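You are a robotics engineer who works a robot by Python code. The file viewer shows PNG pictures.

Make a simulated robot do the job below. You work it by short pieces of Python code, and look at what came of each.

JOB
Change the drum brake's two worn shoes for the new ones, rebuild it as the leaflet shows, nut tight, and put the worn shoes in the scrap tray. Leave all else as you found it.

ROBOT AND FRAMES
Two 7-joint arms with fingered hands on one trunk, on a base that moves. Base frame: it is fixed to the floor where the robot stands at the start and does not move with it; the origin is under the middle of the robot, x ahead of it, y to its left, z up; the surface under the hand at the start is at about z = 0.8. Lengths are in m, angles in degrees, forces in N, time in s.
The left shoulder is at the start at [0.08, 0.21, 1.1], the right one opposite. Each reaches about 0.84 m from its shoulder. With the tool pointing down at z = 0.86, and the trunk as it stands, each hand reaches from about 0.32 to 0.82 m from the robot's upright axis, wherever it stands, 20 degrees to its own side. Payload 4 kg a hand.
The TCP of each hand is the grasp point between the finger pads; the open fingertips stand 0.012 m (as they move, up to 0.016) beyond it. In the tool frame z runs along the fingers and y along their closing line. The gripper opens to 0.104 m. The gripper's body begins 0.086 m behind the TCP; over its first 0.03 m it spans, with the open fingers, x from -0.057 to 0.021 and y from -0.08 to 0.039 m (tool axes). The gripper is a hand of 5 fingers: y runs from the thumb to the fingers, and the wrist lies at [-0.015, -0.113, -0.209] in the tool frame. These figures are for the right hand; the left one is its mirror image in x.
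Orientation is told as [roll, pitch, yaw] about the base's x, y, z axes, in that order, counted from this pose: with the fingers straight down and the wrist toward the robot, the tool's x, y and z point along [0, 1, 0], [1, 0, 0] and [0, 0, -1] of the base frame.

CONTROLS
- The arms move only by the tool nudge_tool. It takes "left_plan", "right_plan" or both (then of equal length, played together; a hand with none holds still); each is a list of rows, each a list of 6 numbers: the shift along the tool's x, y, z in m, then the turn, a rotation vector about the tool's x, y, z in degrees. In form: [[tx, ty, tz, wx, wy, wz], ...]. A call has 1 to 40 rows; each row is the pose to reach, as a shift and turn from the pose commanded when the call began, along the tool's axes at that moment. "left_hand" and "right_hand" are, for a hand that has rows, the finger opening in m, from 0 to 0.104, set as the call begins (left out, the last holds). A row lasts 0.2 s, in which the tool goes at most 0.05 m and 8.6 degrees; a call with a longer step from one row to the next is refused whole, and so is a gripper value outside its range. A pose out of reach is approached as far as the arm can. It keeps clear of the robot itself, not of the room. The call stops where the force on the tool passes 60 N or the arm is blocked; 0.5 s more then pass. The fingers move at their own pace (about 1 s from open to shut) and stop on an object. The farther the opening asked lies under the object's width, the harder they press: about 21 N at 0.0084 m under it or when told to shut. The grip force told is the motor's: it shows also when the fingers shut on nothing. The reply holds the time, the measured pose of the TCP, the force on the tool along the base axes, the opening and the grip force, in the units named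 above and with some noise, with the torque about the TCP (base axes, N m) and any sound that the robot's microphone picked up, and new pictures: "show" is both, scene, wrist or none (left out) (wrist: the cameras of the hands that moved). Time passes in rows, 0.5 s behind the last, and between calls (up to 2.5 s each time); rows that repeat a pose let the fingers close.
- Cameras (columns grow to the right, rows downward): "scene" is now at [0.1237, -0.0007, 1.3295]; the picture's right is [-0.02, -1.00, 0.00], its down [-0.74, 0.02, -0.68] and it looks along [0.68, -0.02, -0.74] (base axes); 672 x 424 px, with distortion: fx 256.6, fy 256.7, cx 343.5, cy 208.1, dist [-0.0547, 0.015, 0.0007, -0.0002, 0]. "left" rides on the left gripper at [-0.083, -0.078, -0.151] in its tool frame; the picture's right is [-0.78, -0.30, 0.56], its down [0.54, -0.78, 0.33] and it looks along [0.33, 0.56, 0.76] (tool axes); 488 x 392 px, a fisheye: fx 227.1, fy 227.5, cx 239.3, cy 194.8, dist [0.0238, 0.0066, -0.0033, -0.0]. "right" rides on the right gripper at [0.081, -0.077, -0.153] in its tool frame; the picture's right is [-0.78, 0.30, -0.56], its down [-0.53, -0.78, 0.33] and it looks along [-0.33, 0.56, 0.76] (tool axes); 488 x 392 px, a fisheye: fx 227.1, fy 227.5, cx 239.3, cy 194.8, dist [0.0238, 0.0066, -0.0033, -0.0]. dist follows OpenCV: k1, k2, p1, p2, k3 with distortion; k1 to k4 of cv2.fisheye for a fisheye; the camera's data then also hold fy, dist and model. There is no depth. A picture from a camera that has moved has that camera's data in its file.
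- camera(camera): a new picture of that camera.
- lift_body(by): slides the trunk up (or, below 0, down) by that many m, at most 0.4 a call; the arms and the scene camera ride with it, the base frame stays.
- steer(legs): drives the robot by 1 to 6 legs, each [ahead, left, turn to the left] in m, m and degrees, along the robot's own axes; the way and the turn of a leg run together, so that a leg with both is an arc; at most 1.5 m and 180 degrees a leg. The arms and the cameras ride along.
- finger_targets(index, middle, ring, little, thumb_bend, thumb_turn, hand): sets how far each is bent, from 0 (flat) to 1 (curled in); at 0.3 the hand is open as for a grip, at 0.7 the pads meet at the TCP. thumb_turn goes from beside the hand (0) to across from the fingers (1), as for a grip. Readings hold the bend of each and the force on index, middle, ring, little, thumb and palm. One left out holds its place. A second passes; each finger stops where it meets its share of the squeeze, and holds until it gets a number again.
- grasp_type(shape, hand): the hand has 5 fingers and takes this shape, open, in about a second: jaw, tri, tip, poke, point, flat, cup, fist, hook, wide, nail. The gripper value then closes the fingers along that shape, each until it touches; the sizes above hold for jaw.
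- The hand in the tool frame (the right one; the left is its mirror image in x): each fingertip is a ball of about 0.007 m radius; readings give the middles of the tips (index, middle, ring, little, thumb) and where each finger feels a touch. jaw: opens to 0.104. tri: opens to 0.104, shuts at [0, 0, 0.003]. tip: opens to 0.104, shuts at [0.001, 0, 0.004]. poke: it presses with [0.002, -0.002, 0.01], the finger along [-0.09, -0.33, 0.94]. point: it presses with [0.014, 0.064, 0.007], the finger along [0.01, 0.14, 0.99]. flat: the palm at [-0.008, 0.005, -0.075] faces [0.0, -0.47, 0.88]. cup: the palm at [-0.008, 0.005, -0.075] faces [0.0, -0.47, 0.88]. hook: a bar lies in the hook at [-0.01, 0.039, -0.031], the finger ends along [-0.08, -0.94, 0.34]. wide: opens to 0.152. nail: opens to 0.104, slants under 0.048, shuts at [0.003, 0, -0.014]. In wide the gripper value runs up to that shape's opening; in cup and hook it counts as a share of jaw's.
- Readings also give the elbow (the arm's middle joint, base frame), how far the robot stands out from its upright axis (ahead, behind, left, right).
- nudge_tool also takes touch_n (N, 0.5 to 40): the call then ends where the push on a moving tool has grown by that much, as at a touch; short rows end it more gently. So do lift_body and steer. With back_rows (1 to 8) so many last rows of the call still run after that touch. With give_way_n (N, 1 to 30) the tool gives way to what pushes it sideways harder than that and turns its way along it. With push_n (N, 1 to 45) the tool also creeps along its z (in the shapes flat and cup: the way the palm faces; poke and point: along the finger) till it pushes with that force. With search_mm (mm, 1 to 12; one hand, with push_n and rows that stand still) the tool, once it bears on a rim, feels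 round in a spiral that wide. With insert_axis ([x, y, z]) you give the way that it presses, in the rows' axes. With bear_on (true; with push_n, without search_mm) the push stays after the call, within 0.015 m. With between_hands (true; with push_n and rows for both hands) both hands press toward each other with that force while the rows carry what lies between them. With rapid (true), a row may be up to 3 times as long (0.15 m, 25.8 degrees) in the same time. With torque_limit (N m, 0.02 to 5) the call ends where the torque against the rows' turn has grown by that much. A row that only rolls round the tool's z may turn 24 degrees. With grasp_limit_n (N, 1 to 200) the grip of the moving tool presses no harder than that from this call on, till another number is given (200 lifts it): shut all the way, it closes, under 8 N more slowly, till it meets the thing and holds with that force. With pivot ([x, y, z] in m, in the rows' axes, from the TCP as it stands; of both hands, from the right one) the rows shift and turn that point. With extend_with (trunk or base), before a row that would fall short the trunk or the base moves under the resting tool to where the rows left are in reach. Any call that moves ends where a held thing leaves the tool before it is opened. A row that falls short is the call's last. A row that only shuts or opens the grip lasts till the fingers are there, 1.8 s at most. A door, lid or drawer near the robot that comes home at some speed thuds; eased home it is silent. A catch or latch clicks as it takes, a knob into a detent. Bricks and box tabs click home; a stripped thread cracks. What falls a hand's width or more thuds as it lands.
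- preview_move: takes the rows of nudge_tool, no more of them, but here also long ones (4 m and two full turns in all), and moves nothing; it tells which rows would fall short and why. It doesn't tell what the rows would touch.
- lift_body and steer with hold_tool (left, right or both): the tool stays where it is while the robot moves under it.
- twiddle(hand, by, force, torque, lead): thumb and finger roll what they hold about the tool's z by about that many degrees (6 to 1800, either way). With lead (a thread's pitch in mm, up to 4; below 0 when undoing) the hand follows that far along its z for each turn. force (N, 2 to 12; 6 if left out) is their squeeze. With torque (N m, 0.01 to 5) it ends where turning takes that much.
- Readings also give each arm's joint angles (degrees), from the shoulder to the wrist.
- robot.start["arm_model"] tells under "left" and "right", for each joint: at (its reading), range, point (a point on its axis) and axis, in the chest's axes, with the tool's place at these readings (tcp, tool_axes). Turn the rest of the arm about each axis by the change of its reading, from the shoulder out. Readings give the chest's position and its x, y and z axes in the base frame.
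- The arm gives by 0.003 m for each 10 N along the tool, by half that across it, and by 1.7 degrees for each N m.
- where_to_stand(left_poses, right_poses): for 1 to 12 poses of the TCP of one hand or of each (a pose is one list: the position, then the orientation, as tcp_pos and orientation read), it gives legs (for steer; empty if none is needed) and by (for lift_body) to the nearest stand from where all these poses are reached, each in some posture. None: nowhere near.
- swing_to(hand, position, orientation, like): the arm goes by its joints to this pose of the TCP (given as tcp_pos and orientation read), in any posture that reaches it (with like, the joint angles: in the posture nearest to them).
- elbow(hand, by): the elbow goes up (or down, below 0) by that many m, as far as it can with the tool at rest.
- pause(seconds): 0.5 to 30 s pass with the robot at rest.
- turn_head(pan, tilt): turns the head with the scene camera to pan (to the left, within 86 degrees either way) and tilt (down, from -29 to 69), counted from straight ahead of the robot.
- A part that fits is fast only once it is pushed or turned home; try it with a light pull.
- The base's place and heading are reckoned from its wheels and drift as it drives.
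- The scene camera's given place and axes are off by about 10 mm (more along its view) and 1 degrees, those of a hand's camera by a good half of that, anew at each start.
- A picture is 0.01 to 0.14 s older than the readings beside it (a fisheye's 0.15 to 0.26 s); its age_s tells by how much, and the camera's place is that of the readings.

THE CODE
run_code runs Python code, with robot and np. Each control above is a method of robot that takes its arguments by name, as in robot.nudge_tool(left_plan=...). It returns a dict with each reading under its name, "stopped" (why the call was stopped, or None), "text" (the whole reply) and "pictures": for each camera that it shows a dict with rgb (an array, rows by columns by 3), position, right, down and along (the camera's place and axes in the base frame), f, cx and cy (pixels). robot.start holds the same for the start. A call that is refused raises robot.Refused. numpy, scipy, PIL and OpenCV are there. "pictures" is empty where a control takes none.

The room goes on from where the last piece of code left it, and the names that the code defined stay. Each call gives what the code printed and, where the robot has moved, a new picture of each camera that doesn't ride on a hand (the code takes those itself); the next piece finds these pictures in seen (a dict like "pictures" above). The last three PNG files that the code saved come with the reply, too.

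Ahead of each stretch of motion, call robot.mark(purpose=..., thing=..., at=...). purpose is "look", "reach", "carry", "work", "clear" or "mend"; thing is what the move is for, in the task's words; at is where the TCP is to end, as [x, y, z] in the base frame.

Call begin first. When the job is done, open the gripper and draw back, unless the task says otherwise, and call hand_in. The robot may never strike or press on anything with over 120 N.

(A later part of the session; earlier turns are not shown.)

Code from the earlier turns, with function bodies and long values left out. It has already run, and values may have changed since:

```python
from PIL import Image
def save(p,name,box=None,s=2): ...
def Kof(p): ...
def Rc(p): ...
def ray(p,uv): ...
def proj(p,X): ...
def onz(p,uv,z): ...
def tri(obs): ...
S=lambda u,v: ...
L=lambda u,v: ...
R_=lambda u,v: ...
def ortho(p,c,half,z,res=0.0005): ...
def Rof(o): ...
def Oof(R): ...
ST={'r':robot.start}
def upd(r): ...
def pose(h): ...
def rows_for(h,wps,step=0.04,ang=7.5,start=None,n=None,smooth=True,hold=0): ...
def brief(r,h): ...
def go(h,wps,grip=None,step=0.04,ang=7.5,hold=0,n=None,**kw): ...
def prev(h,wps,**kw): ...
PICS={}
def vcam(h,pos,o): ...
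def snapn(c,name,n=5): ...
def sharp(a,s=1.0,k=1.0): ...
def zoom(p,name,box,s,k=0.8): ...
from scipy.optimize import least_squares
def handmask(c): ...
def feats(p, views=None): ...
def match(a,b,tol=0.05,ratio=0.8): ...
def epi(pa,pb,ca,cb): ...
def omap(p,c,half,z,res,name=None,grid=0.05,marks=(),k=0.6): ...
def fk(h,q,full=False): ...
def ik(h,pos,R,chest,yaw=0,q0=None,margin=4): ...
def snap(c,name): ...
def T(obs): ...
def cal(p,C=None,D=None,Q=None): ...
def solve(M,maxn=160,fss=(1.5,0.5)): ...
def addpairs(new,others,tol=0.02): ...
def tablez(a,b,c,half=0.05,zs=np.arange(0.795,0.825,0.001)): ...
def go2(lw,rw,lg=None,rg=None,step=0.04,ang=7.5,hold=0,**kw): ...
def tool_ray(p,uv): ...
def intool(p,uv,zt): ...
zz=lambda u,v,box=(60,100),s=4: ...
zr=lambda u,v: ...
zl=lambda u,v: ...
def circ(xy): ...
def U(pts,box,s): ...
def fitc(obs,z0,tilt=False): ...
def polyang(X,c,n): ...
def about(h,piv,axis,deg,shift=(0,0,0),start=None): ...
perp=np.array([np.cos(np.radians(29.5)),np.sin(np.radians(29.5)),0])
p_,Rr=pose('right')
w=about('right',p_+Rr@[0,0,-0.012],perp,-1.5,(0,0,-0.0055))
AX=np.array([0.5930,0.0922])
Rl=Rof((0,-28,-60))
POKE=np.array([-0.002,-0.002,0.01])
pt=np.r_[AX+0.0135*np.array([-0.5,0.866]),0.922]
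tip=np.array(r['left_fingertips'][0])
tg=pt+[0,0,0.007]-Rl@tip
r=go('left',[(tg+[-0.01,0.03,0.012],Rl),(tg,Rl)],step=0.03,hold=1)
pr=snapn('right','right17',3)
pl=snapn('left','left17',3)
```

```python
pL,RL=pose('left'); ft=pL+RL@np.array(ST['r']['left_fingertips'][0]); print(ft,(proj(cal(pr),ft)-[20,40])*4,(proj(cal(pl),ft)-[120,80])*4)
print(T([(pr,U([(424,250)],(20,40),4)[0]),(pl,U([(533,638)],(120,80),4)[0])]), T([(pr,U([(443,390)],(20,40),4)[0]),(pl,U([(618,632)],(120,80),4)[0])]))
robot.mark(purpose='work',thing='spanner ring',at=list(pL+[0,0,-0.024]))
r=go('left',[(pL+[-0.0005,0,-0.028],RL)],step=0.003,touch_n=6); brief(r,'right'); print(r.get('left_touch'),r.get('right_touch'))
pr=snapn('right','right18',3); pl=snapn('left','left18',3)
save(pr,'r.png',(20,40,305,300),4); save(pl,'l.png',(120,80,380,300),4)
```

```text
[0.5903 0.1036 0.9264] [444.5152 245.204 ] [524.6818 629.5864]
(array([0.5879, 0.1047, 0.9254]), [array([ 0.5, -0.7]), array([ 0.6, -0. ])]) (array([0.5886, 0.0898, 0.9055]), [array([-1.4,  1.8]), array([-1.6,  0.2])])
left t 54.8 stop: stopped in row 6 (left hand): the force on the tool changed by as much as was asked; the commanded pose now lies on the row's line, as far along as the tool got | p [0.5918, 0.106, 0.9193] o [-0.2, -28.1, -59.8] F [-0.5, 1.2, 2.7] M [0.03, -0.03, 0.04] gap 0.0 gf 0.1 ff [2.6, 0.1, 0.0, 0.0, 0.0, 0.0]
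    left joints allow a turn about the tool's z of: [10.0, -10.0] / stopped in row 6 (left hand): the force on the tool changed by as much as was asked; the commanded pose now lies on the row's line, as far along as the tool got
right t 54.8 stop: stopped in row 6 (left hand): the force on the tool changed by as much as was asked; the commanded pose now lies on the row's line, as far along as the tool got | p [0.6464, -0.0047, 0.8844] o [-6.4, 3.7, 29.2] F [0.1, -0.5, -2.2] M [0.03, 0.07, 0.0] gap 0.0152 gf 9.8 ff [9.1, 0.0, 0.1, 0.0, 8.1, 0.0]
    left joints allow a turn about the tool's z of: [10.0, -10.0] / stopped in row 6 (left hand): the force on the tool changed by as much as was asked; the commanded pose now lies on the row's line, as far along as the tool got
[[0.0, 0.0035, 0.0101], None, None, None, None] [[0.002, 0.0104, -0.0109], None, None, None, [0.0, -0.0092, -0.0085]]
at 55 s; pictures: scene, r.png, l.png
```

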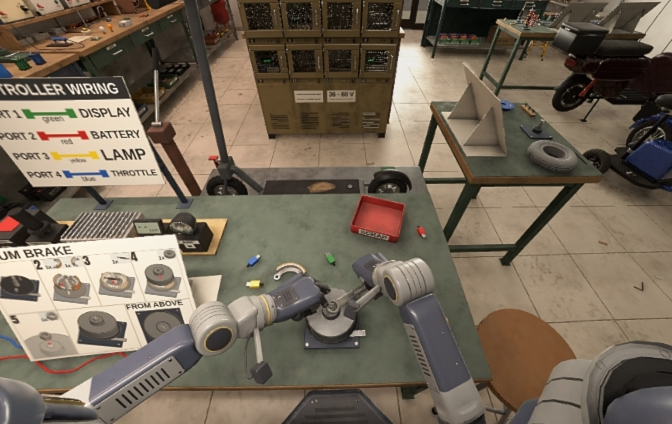

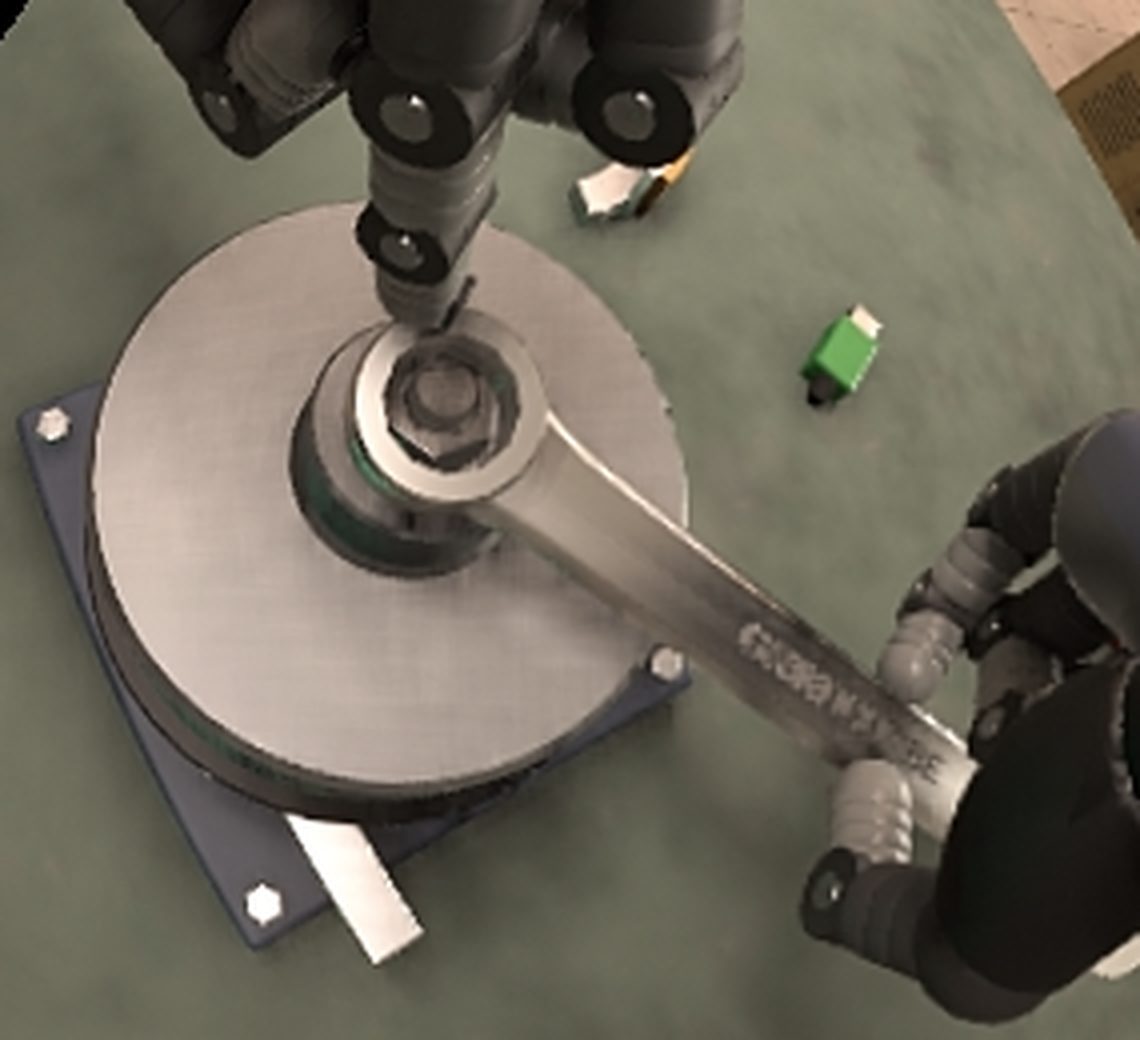

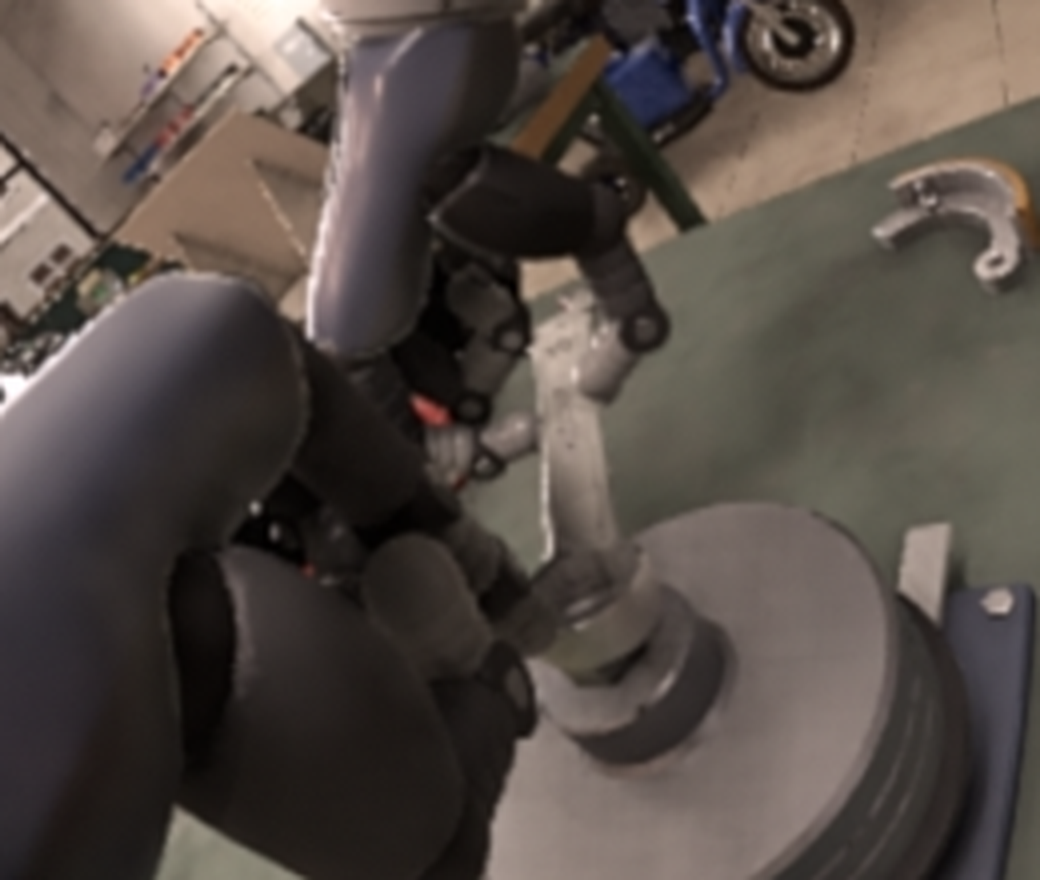

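```python
pL,RL=pose('left'); pR,RR=pose('right')
r=go2([(pL+[0.002,0.002,-0.0008],RL)],[(pR+[0.0005,0.0015,0.001],RR)],step=0.0008,hold=1)
print(r.get('left_touch'),r.get('right_touch'))
pr=snapn('right','right19',3); pl=snapn('left','left19',3)
omap(pr,(0.594,0.092),0.028,0.8965,0.00006,'o.png',grid=0.005,k=0.8); save(pl,'l.png',(220,160,340,280),7)
```

```text
left t 56.1 stop: None | p [0.5913, 0.1067, 0.9201] o [-0.3, -28.1, -59.8] F [-1.0, -1.0, 3.1] M [0.0, -0.01, -0.02] gap 0.0 gf 0.1 ff [2.8, 0.0, 0.0, 0.0, 0.0, 0.0]
    left joints allow a turn about the tool's z of: [10.0, -10.0] / right joints allow a turn about the tool's z of: [210.0, -70.0]
right t 56.1 stop: None | p [0.6468, -0.0031, 0.8861] o [-6.4, 3.7, 29.2] F [-0.1, -0.1, -2.3] M [0.0, 0.03, -0.02] gap 0.0152 gf 10.0 ff [9.7, 0.1, 0.1, 0.0, 8.1, 0.0]
    left joints allow a turn about the tool's z of: [10.0, -10.0] / right joints allow a turn about the tool's z of: [210.0, -70.0]
[[0.0009, 0.0037, 0.0113], None, None, None, None] [[0.0012, 0.0101, -0.0108], None, None, None, [0.0007, -0.0088, -0.0085]]
at 56 s; pictures: scene, o.png, l.png
```

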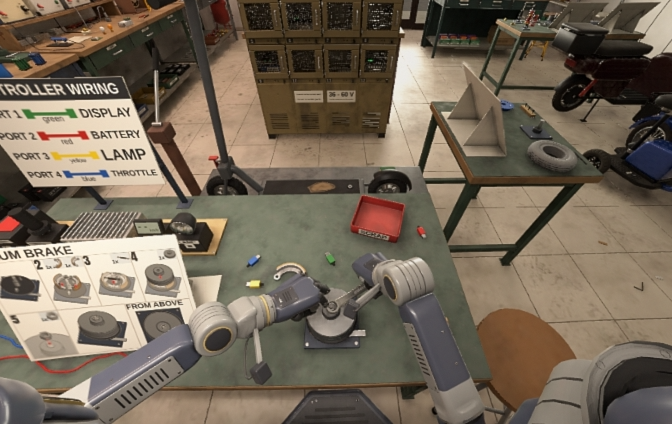

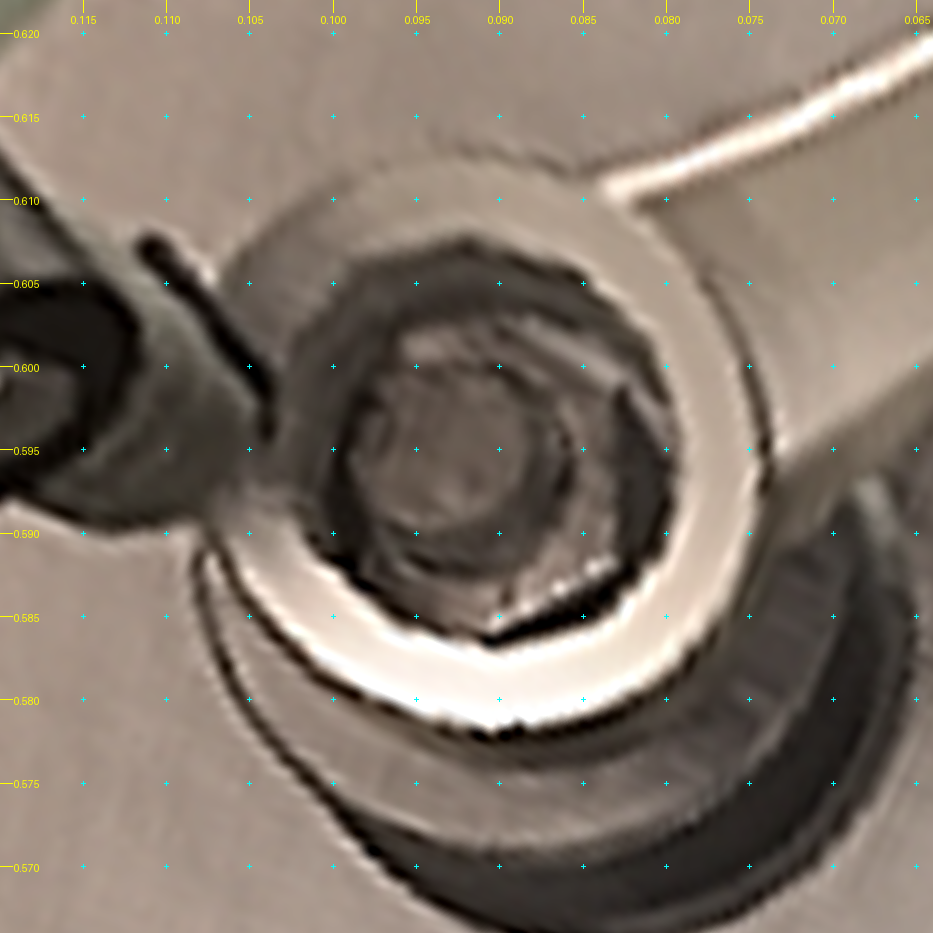

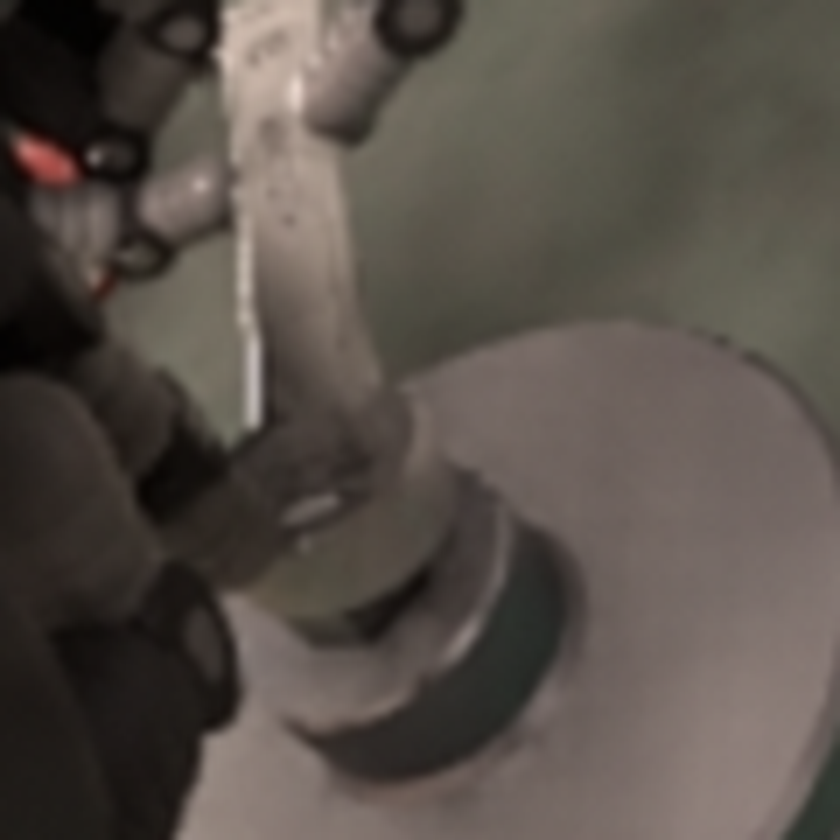

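```python
def strip(names,box,s,name,k=0.5,cols=None):
    ims=[Image.fromarray(sharp(PICS[n]['rgb'],1,k)).crop(box).resize((int((box[2]-box[0])*s),int((box[3]-box[1])*s)),Image.LANCZOS) for n in names]
    cols=cols or len(ims); rows=(len(ims)+cols-1)//cols; w,h=ims[0].size
    o=Image.new('RGB',(w*cols,h*rows))
    for i,im in enumerate(ims): o.paste(im,(w*(i%cols),h*(i//cols)))
    o.save(name)
strip(['right15','right16','right17','right19'],(85,100,185,190),7,'r.png',cols=2)
strip(['right13','right19'],(160,140,300,290),5,'o.png')
```

```text
at 56 s; pictures: r.png, o.png
```

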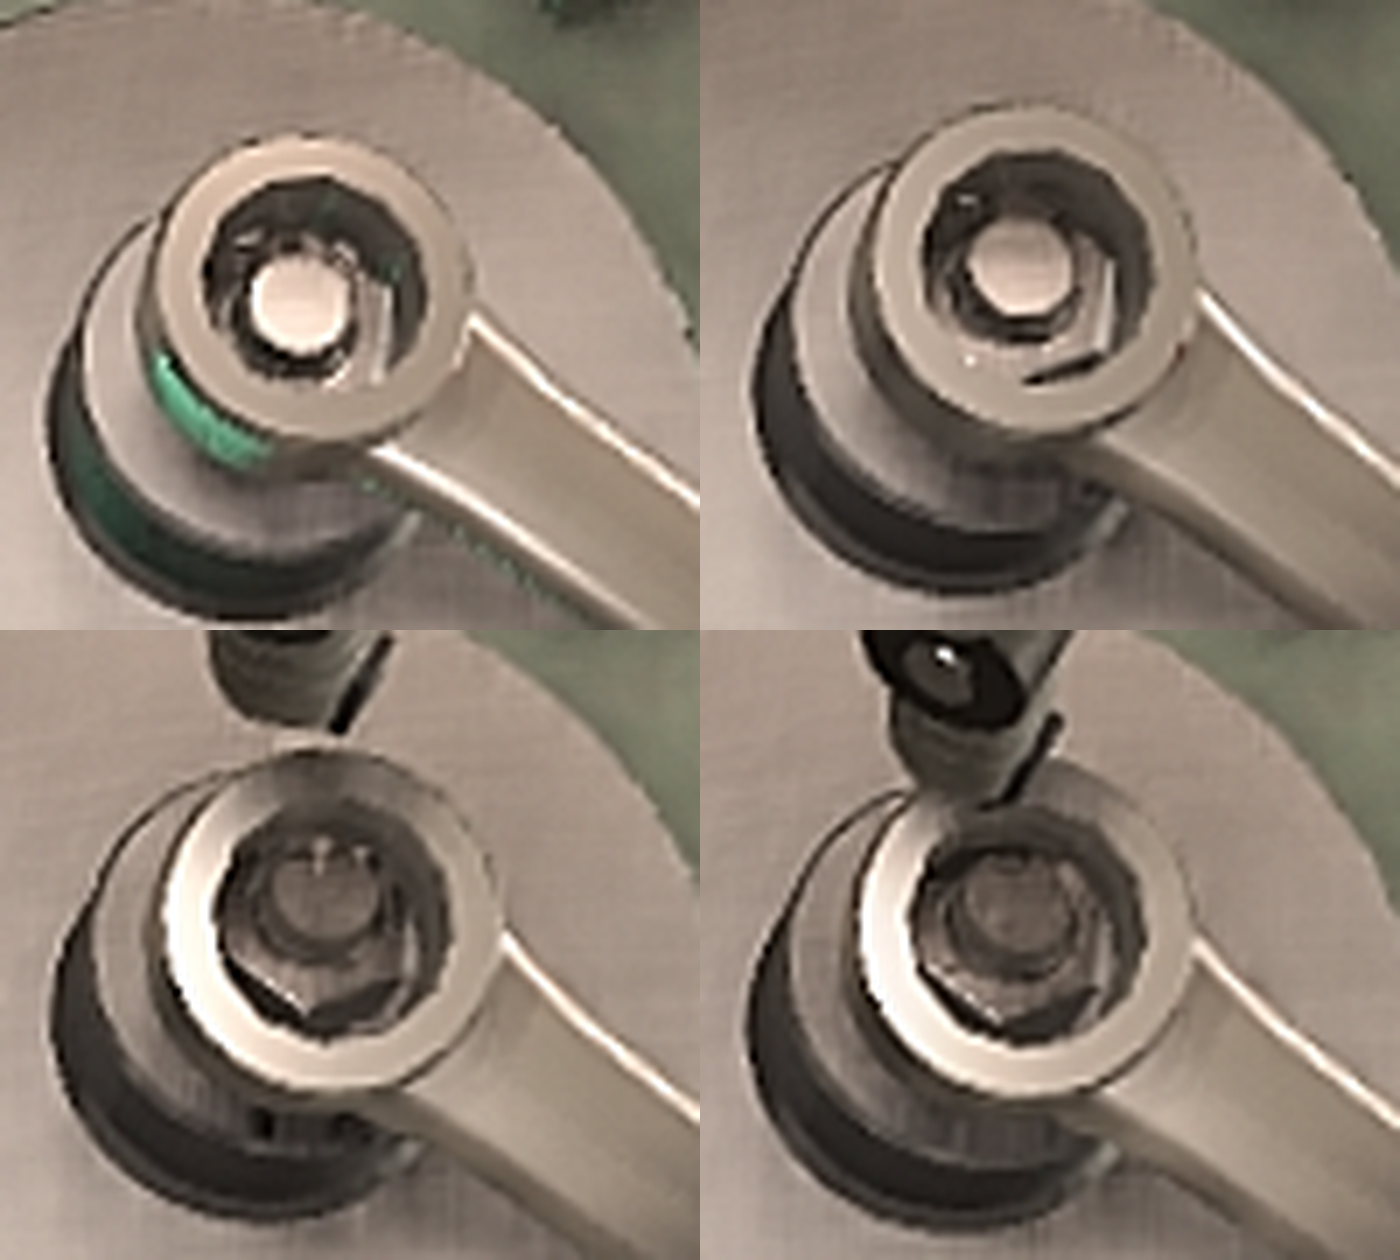

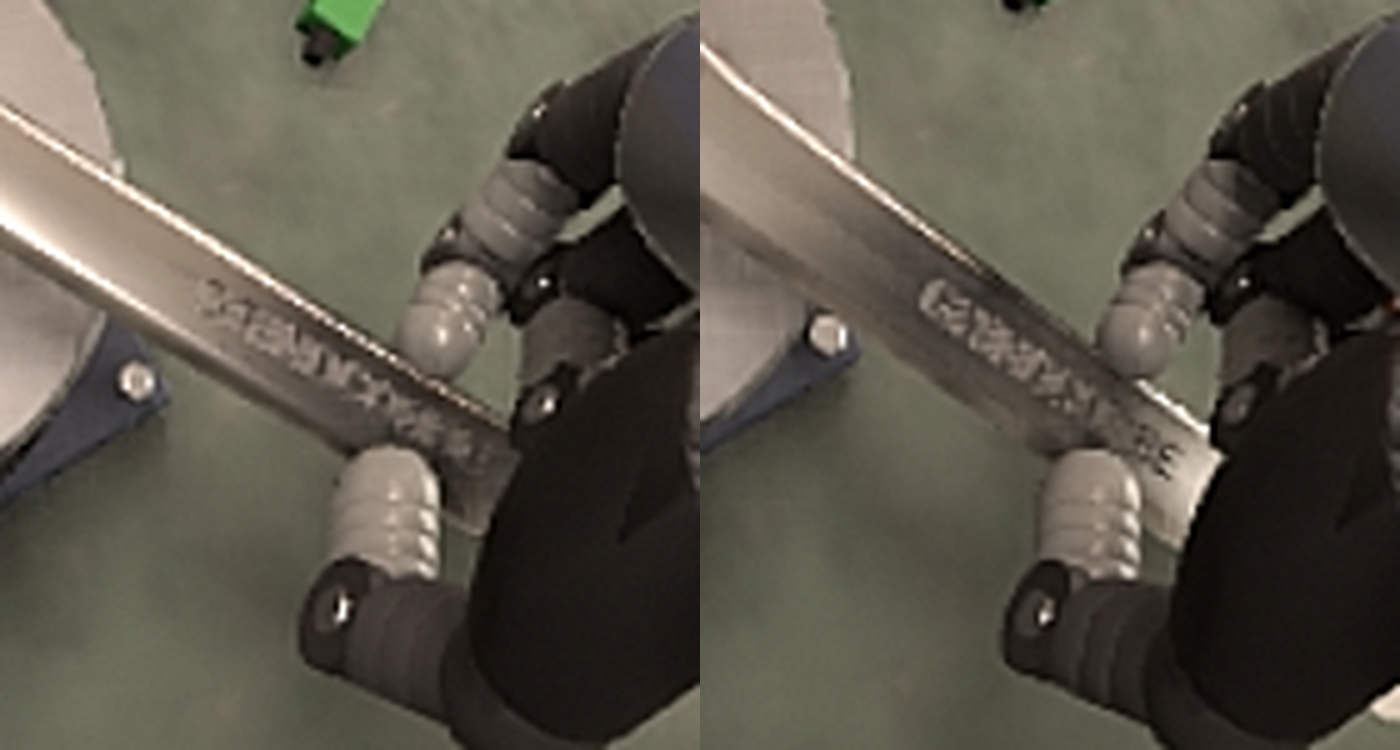

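```python
pL,RL=pose('left'); pR,RR=pose('right')
sh=np.array([0.5,-0.866,0])
w=about('right',np.array([0.597,0.101,0.897]),perp,-3.5)
w=about('right',w[0]+w[1]@[0,0,-0.011],sh,-6,(0.0005,0.001,0),start=w); print(w[0],Oof(w[1]))
r=go2([(pL+[0.002,0.001,-0.0005],RL)],[w],step=0.002,ang=1.5,hold=1)
print(r.get('left_touch'),r.get('right_touch'))
pr=snapn('right','right20',3); pl=snapn('left','left20',3)
omap(pr,(0.594,0.092),0.028,0.8965,0.00006,'o.png',grid=0.005,k=0.8); save(pl,'l.png',(220,160,340,280),7)
```

```text
[ 0.6465 -0.0031  0.8933] [-10.016    9.6738  28.9617]
left t 57.8 stop: None | p [0.5939, 0.1079, 0.9195] o [-0.2, -27.9, -59.8] F [0.5, -0.6, 0.9] M [0.03, -0.02, 0.03] gap 0.0 gf 0.1 ff [0.9, 0.0, 0.0, 0.0, 0.0, 0.0]
    left joints allow a turn about the tool's z of: [10.0, -10.0] / right joints allow a turn about the tool's z of: [80.0, -60.0]
right t 57.8 stop: None | p [0.6456, -0.0032, 0.8921] o [-10.2, 9.6, 28.8] F [0.8, -2.2, -1.7] M [0.03, -0.01, -0.02] gap 0.0149 gf 9.7 ff [8.3, 0.1, 0.0, 0.0, 7.6, 0.1]
    left joints allow a turn about the tool's z of: [10.0, -10.0] / right joints allow a turn about the tool's z of: [80.0, -60.0]
[[-0.0033, 0.0015, 0.0087], None, None, None, None] [[0.0022, 0.0097, -0.0121], None, None, None, [-0.0009, -0.0089, -0.0073]]
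at 58 s; pictures: scene, o.png, l.png
```

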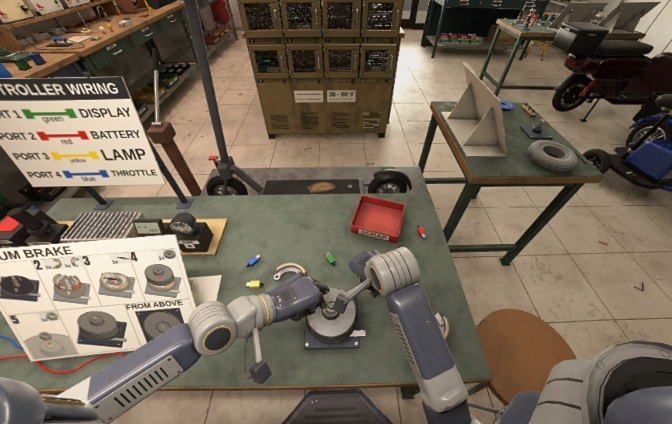

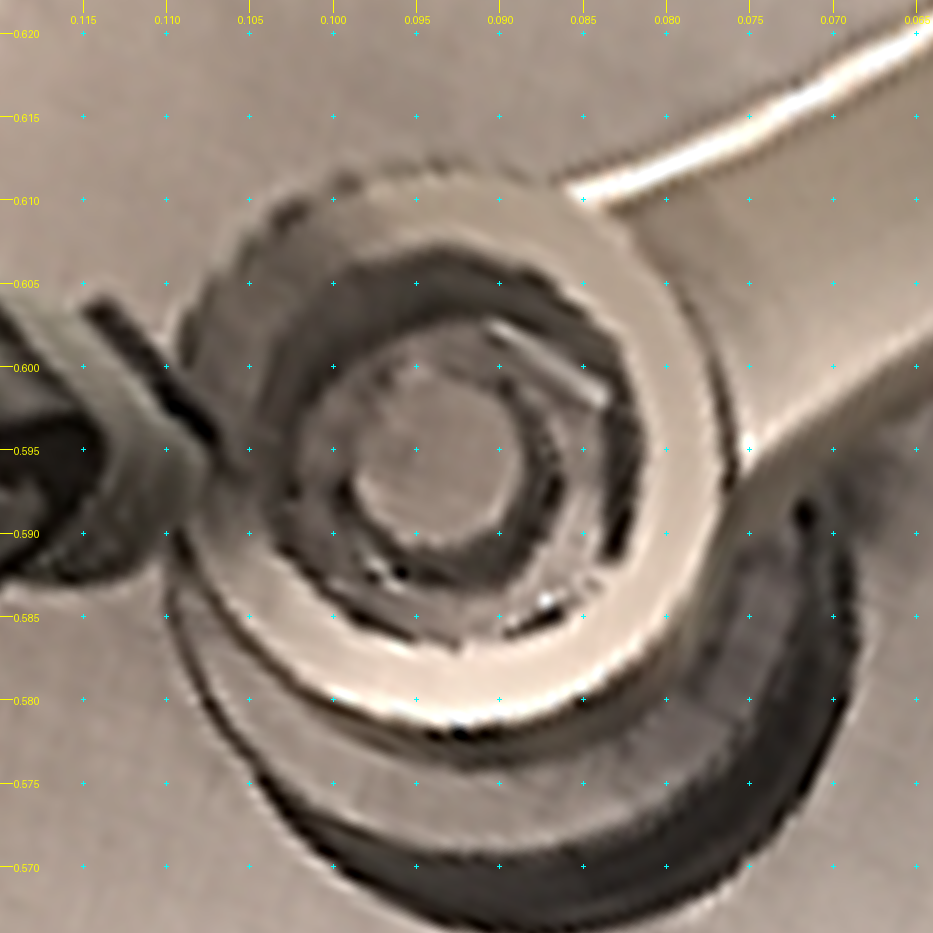

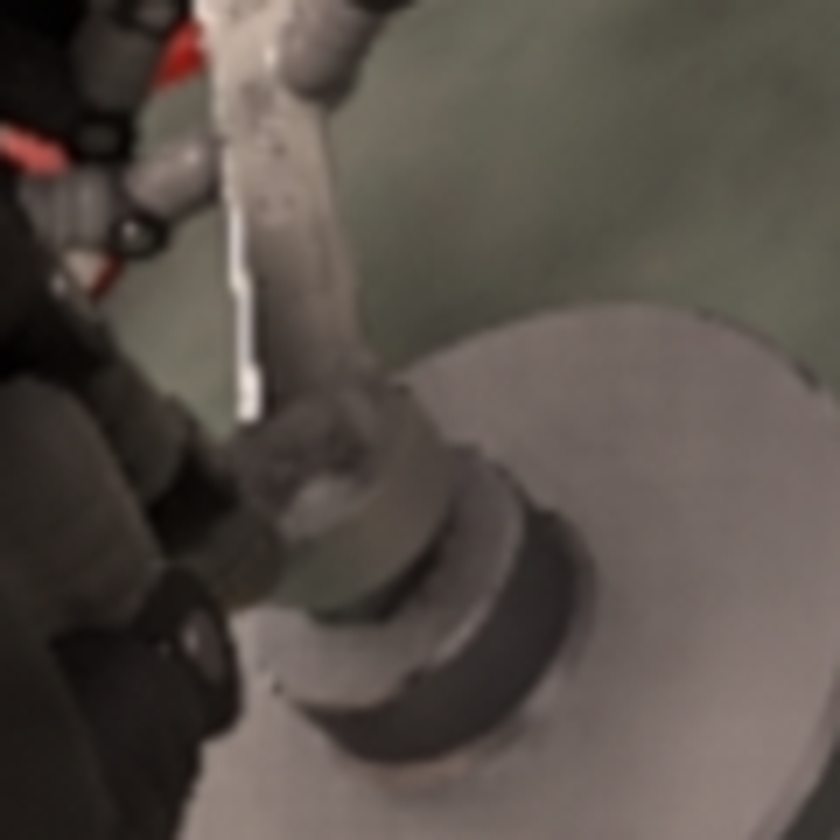

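```python
pL,RL=pose('left')
r=go('left',[(pL+[0.0005,-0.0015,-0.012],RL)],step=0.002,touch_n=10); brief(r,'right'); print(r.get('left_touch'),r.get('right_touch'))
pr=snapn('right','right21',3); pl=snapn('left','left21',3)
omap(pr,(0.594,0.092),0.028,0.8965,0.00006,'o.png',grid=0.005,k=0.8); save(pl,'l.png',(220,160,340,280),7)
```

```text
left t 59.2 stop: stopped in row 5 (left hand): the force on the tool changed by as much as was asked; the commanded pose now lies on the row's line, as far along as the tool got | p [0.5928, 0.1087, 0.9197] o [-0.4, -28.4, -59.8] F [-0.1, 1.3, 2.7] M [-0.01, 0.01, 0.01] gap 0.0 gf 0.0 ff [2.0, 0.0, 0.0, 0.0, 0.0, 0.0]
    left joints allow a turn about the tool's z of: [10.0, -10.0] / stopped in row 5 (left hand): the force on the tool changed by as much as was asked; the commanded pose now lies on the row's line, as far along as the tool got
right t 59.2 stop: stopped in row 5 (left hand): the force on the tool changed by as much as was asked; the commanded pose now lies on the row's line, as far along as the tool got | p [0.6456, -0.0041, 0.8916] o [-10.2, 9.6, 28.9] F [0.9, -1.3, -2.1] M [0.02, -0.01, 0.0] gap 0.0147 gf 9.7 ff [8.3, 0.0, 0.1, 0.0, 7.4, 0.0]
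    left joints allow a turn about the tool's z of: [10.0, -10.0] / stopped in row 5 (left hand): the force on the tool changed by as much as was asked; the commanded pose now lies on the row's line, as far along as the tool got
[[-0.0018, 0.002, 0.0089], None, None, None, None] [[0.0024, 0.0104, -0.0115], None, None, None, [-0.0001, -0.0093, -0.0083]]
at 59 s; pictures: scene, o.png, l.png
```

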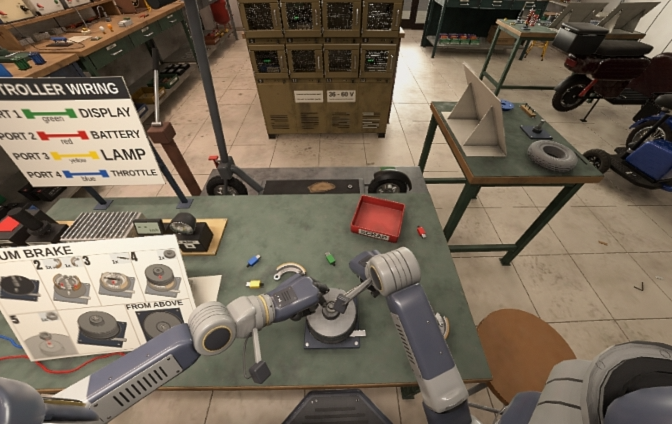

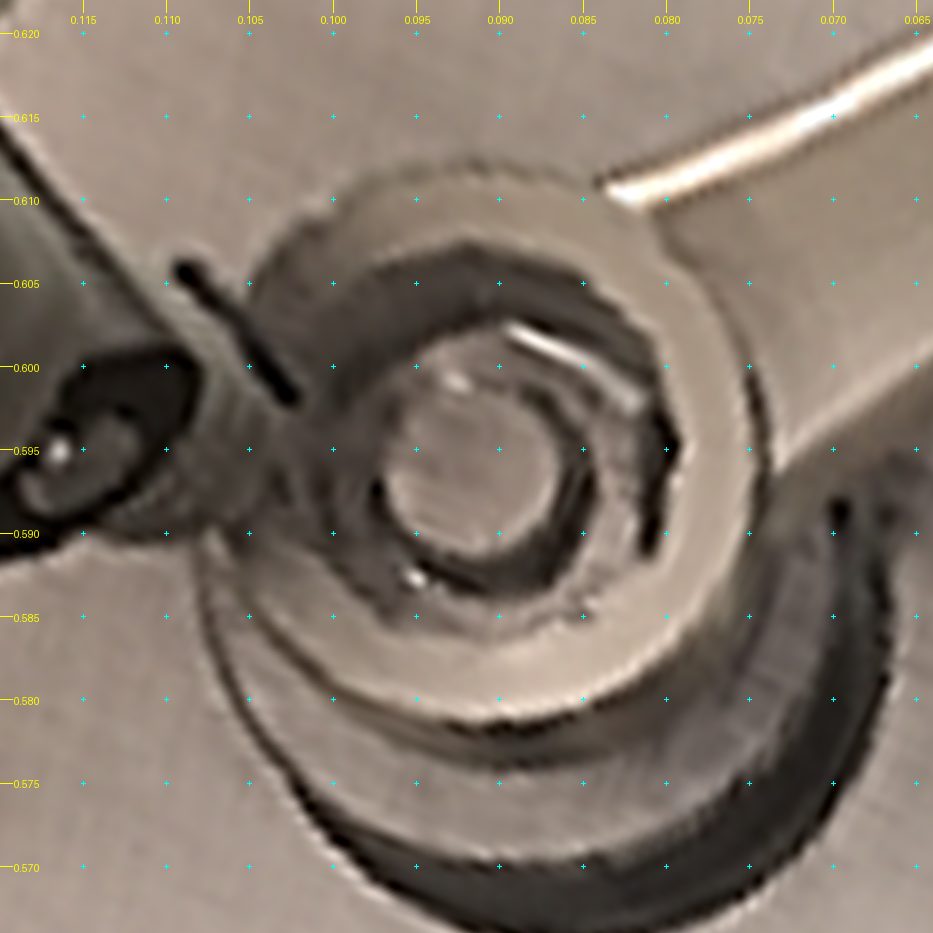

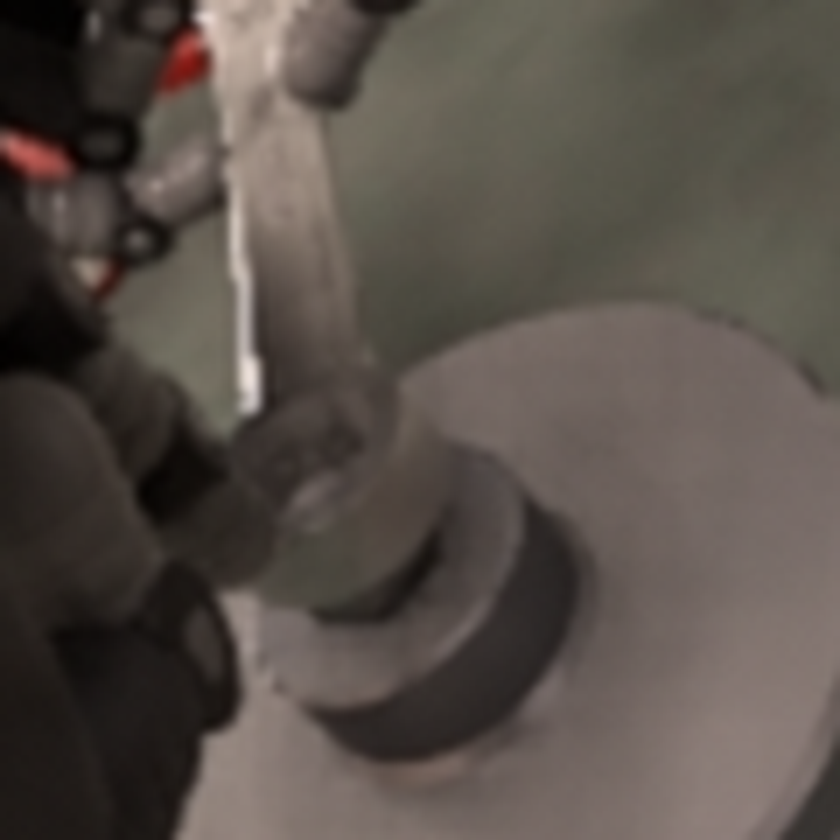

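```python
def O2uv(p,pts,c,half,z,res):
    pts=np.array(pts,float); X=np.c_[c[0]+half-(pts[:,1]+.5)*res,c[1]+half-(pts[:,0]+.5)*res,np.full(len(pts),z)]
    return proj(cal(p),X).reshape(-1,2)
oo=lambda pts:O2uv(pr,pts,(0.594,0.092),0.028,0.8965,0.00006)
top=oo([(470,160),(350,185),(265,270),(215,545),(330,680),(490,722),(640,675),(740,560),(768,470),(740,330),(680,240)])
bot=oo([(330,710),(400,750),(510,772),(620,750)])
inn=oo([(470,243),(375,268),(590,282),(655,345),(680,445),(655,552),(580,620),(490,645),(395,620)])
hubr=oo([(197,570),(215,690),(300,800),(480,860),(620,835),(740,740),(795,620)])
bl=(220,160)
lbot=U([(270,605),(320,608),(380,590),(425,545),(450,500)],bl,7); ltop=U([(290,550),(330,535),(375,495),(398,440),(395,385)],bl,7)
lhub=U([(272,685),(330,712),(400,692),(470,630),(515,555),(520,500),(495,460)],bl,7)
print('hubR',circ(onz(cal(pr),hubr,0.887)),'hubL',circ(onz(cal(pl),lhub,0.887)))
def cres(p,uv,c,n,r,sh=np.zeros(3)):
    q=cal(p); d=ray(q,uv); o=q['position']+sh; t=((c-o)@n)/(d@n); return (np.linalg.norm(o+d*t[:,None]-c,axis=1)-r)*1000
def f(x):
    n=np.array([x[3],x[4],1.]); n/=np.linalg.norm(n); c=x[:3]; cb=c-n*x[6]; sh=np.r_[x[9:11],0]; hc=np.r_[x[7:9],0.887]; ez=np.array([0,0,1.])
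    return np.r_[cres(pr,top,c,n,x[5]),cres(pr,bot,cb,n,x[5]),cres(pr,inn,c,n,x[5]*0.725),0.6*cres(pl,lbot,cb,n,x[5],sh),0.6*cres(pl,ltop,c,n,x[5],sh),cres(pr,hubr,hc,ez,0.0208),0.6*cres(pl,lhub,hc,ez,0.0208,sh),(x[5]-0.0155)*2000,(x[6]-0.0105)*500]
s=least_squares(f,[0.592,0.09,0.905,0,0,0.0155,0.0105,0.592,0.091,0,0],x_scale=[.001]*3+[.05]*2+[.001]*6); print(s.x,np.std(s.fun))
n=np.array([s.x[3],s.x[4],1.]); print('bottom',s.x[:3]-n*s.x[6],'tilt along handle',np.degrees(n@sh),'perp',np.degrees(n@perp))
```

```text
hubR (array([0.5913, 0.0923]), np.float64(0.019404609093511997), np.float64(0.0002460293546493264)) hubL (array([0.5944, 0.0897]), np.float64(0.020948207339171254), np.float64(0.00028902058900211013))
[ 0.5915  0.0888  0.9075  0.0329 -0.0432  0.0156  0.0107  0.593   0.092  -0.0016  0.002 ] 0.38312420324183616
bottom [0.5911 0.0893 0.8968] tilt along handle 3.087608064638937 perp 0.42074407889026083
at 59 s; pictures: none, as the robot has not moved
```

```python
pL,RL=pose('left'); pR,RR=pose('right')
r=go2([(pL+[0.0,0,0.002],RL),(pL+[0.0015,-0.001,0.002],RL)],[(pR,RR),(pR+[0.002,0.0012,0.0],RR)],step=0.001,hold=1)
print(r.get('left_touch'),r.get('right_touch'))
pr=snapn('right','right22',3); pl=snapn('left','left22',3)
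omap(pr,(0.594,0.092),0.028,0.8965,0.00006,'o.png',grid=0.005,k=0.8); save(pl,'l.png',(220,160,340,280),7)
```

```text
left t 60.5 stop: None | p [0.596, 0.1073, 0.9221] o [-0.1, -28.0, -59.8] F [0.6, 0.0, -0.7] M [0.01, -0.02, 0.0] gap 0.0 gf 0.1 ff [0.1, 0.0, 0.1, 0.0, 0.0, 0.0]
    left joints allow a turn about the tool's z of: [10.0, -10.0] / right joints allow a turn about the tool's z of: [80.0, -60.0]
right t 60.5 stop: None | p [0.6477, -0.0018, 0.8927] o [-10.2, 9.6, 28.9] F [-0.2, -0.9, -1.6] M [-0.01, 0.04, 0.01] gap 0.0147 gf 9.7 ff [8.6, 0.0, 0.0, 0.0, 8.0, 0.0]
    left joints allow a turn about the tool's z of: [10.0, -10.0] / right joints allow a turn about the tool's z of: [80.0, -60.0]
None [[0.0022, 0.0099, -0.011], None, None, None, [-0.0006, -0.0083, -0.0078]]
at 61 s; pictures: scene, o.png, l.png
```

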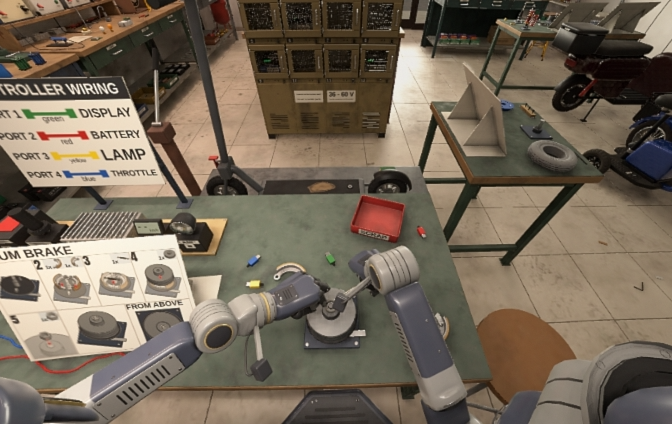

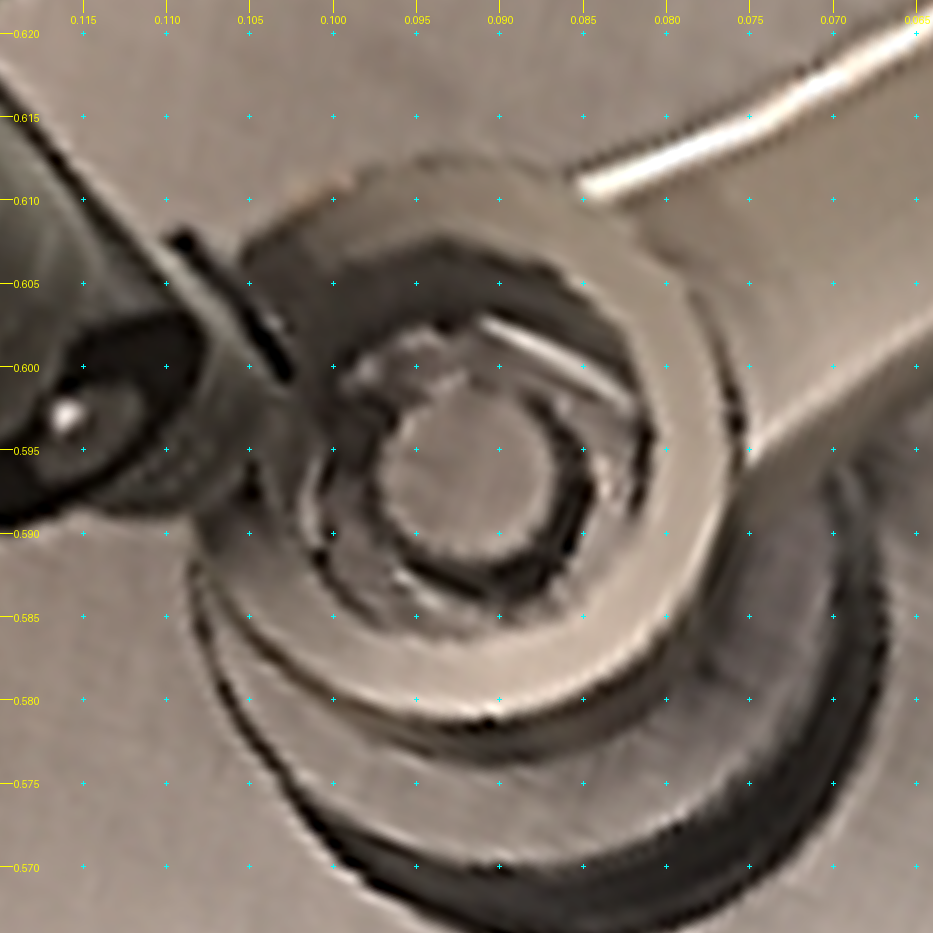

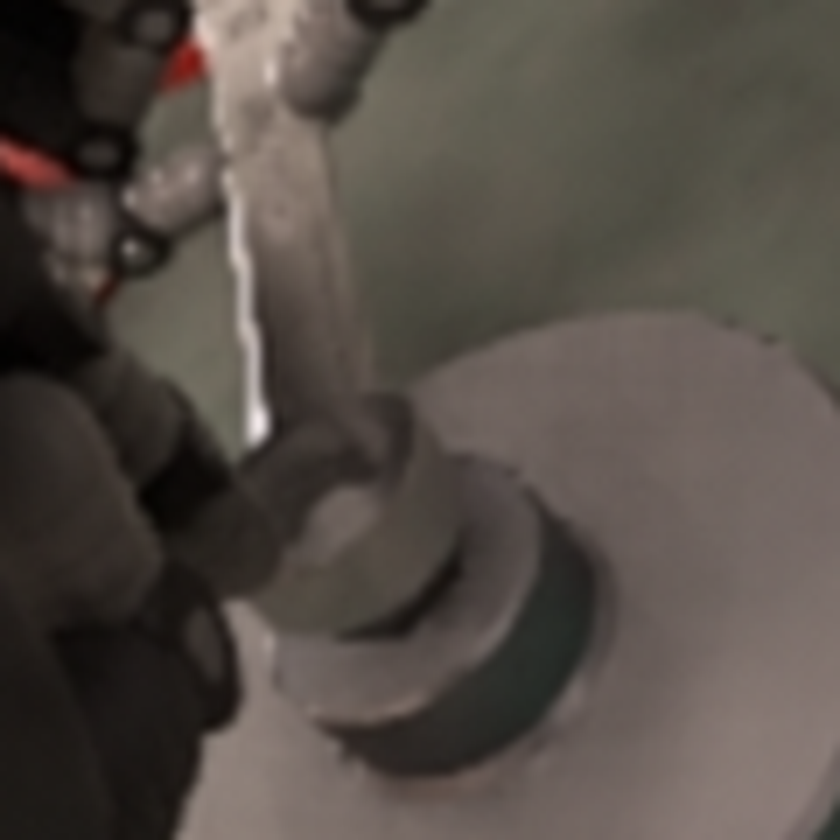

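```python
pL,RL=pose('left')
r=go('left',[(pL+[0.0,0.0,-0.014],RL)],step=0.002,touch_n=10); brief(r,'right'); print(r.get('left_touch'),r.get('right_touch'))
pr=snapn('right','right23',3); pl=snapn('left','left23',3)
omap(pr,(0.594,0.092),0.028,0.8965,0.00006,'o.png',grid=0.005,k=0.8); save(pl,'l.png',(220,160,340,280),7)
```

```text
left t 62.4 stop: None | p [0.5946, 0.1066, 0.9104] o [-0.1, -28.0, -59.9] F [-0.1, 0.7, 2.5] M [0.0, -0.01, 0.01] gap 0.0 gf 0.0 ff [3.0, 0.0, 0.0, 0.1, 0.0, 0.0]
    left joints allow a turn about the tool's z of: [280.0, -10.0]
right t 62.4 stop: None | p [0.6477, -0.0016, 0.8927] o [-10.2, 9.6, 28.9] F [0.2, -0.8, -1.9] M [-0.04, 0.02, 0.01] gap 0.0147 gf 9.7 ff [9.2, 0.0, 0.0, 0.1, 8.0, 0.2]
    left joints allow a turn about the tool's z of: [280.0, -10.0]
[[-0.0025, 0.0009, 0.0095], None, None, None, None] [[0.0026, 0.0111, -0.011], None, None, None, [-0.001, -0.0086, -0.0076]]
at 62 s; pictures: scene, o.png, l.png
```

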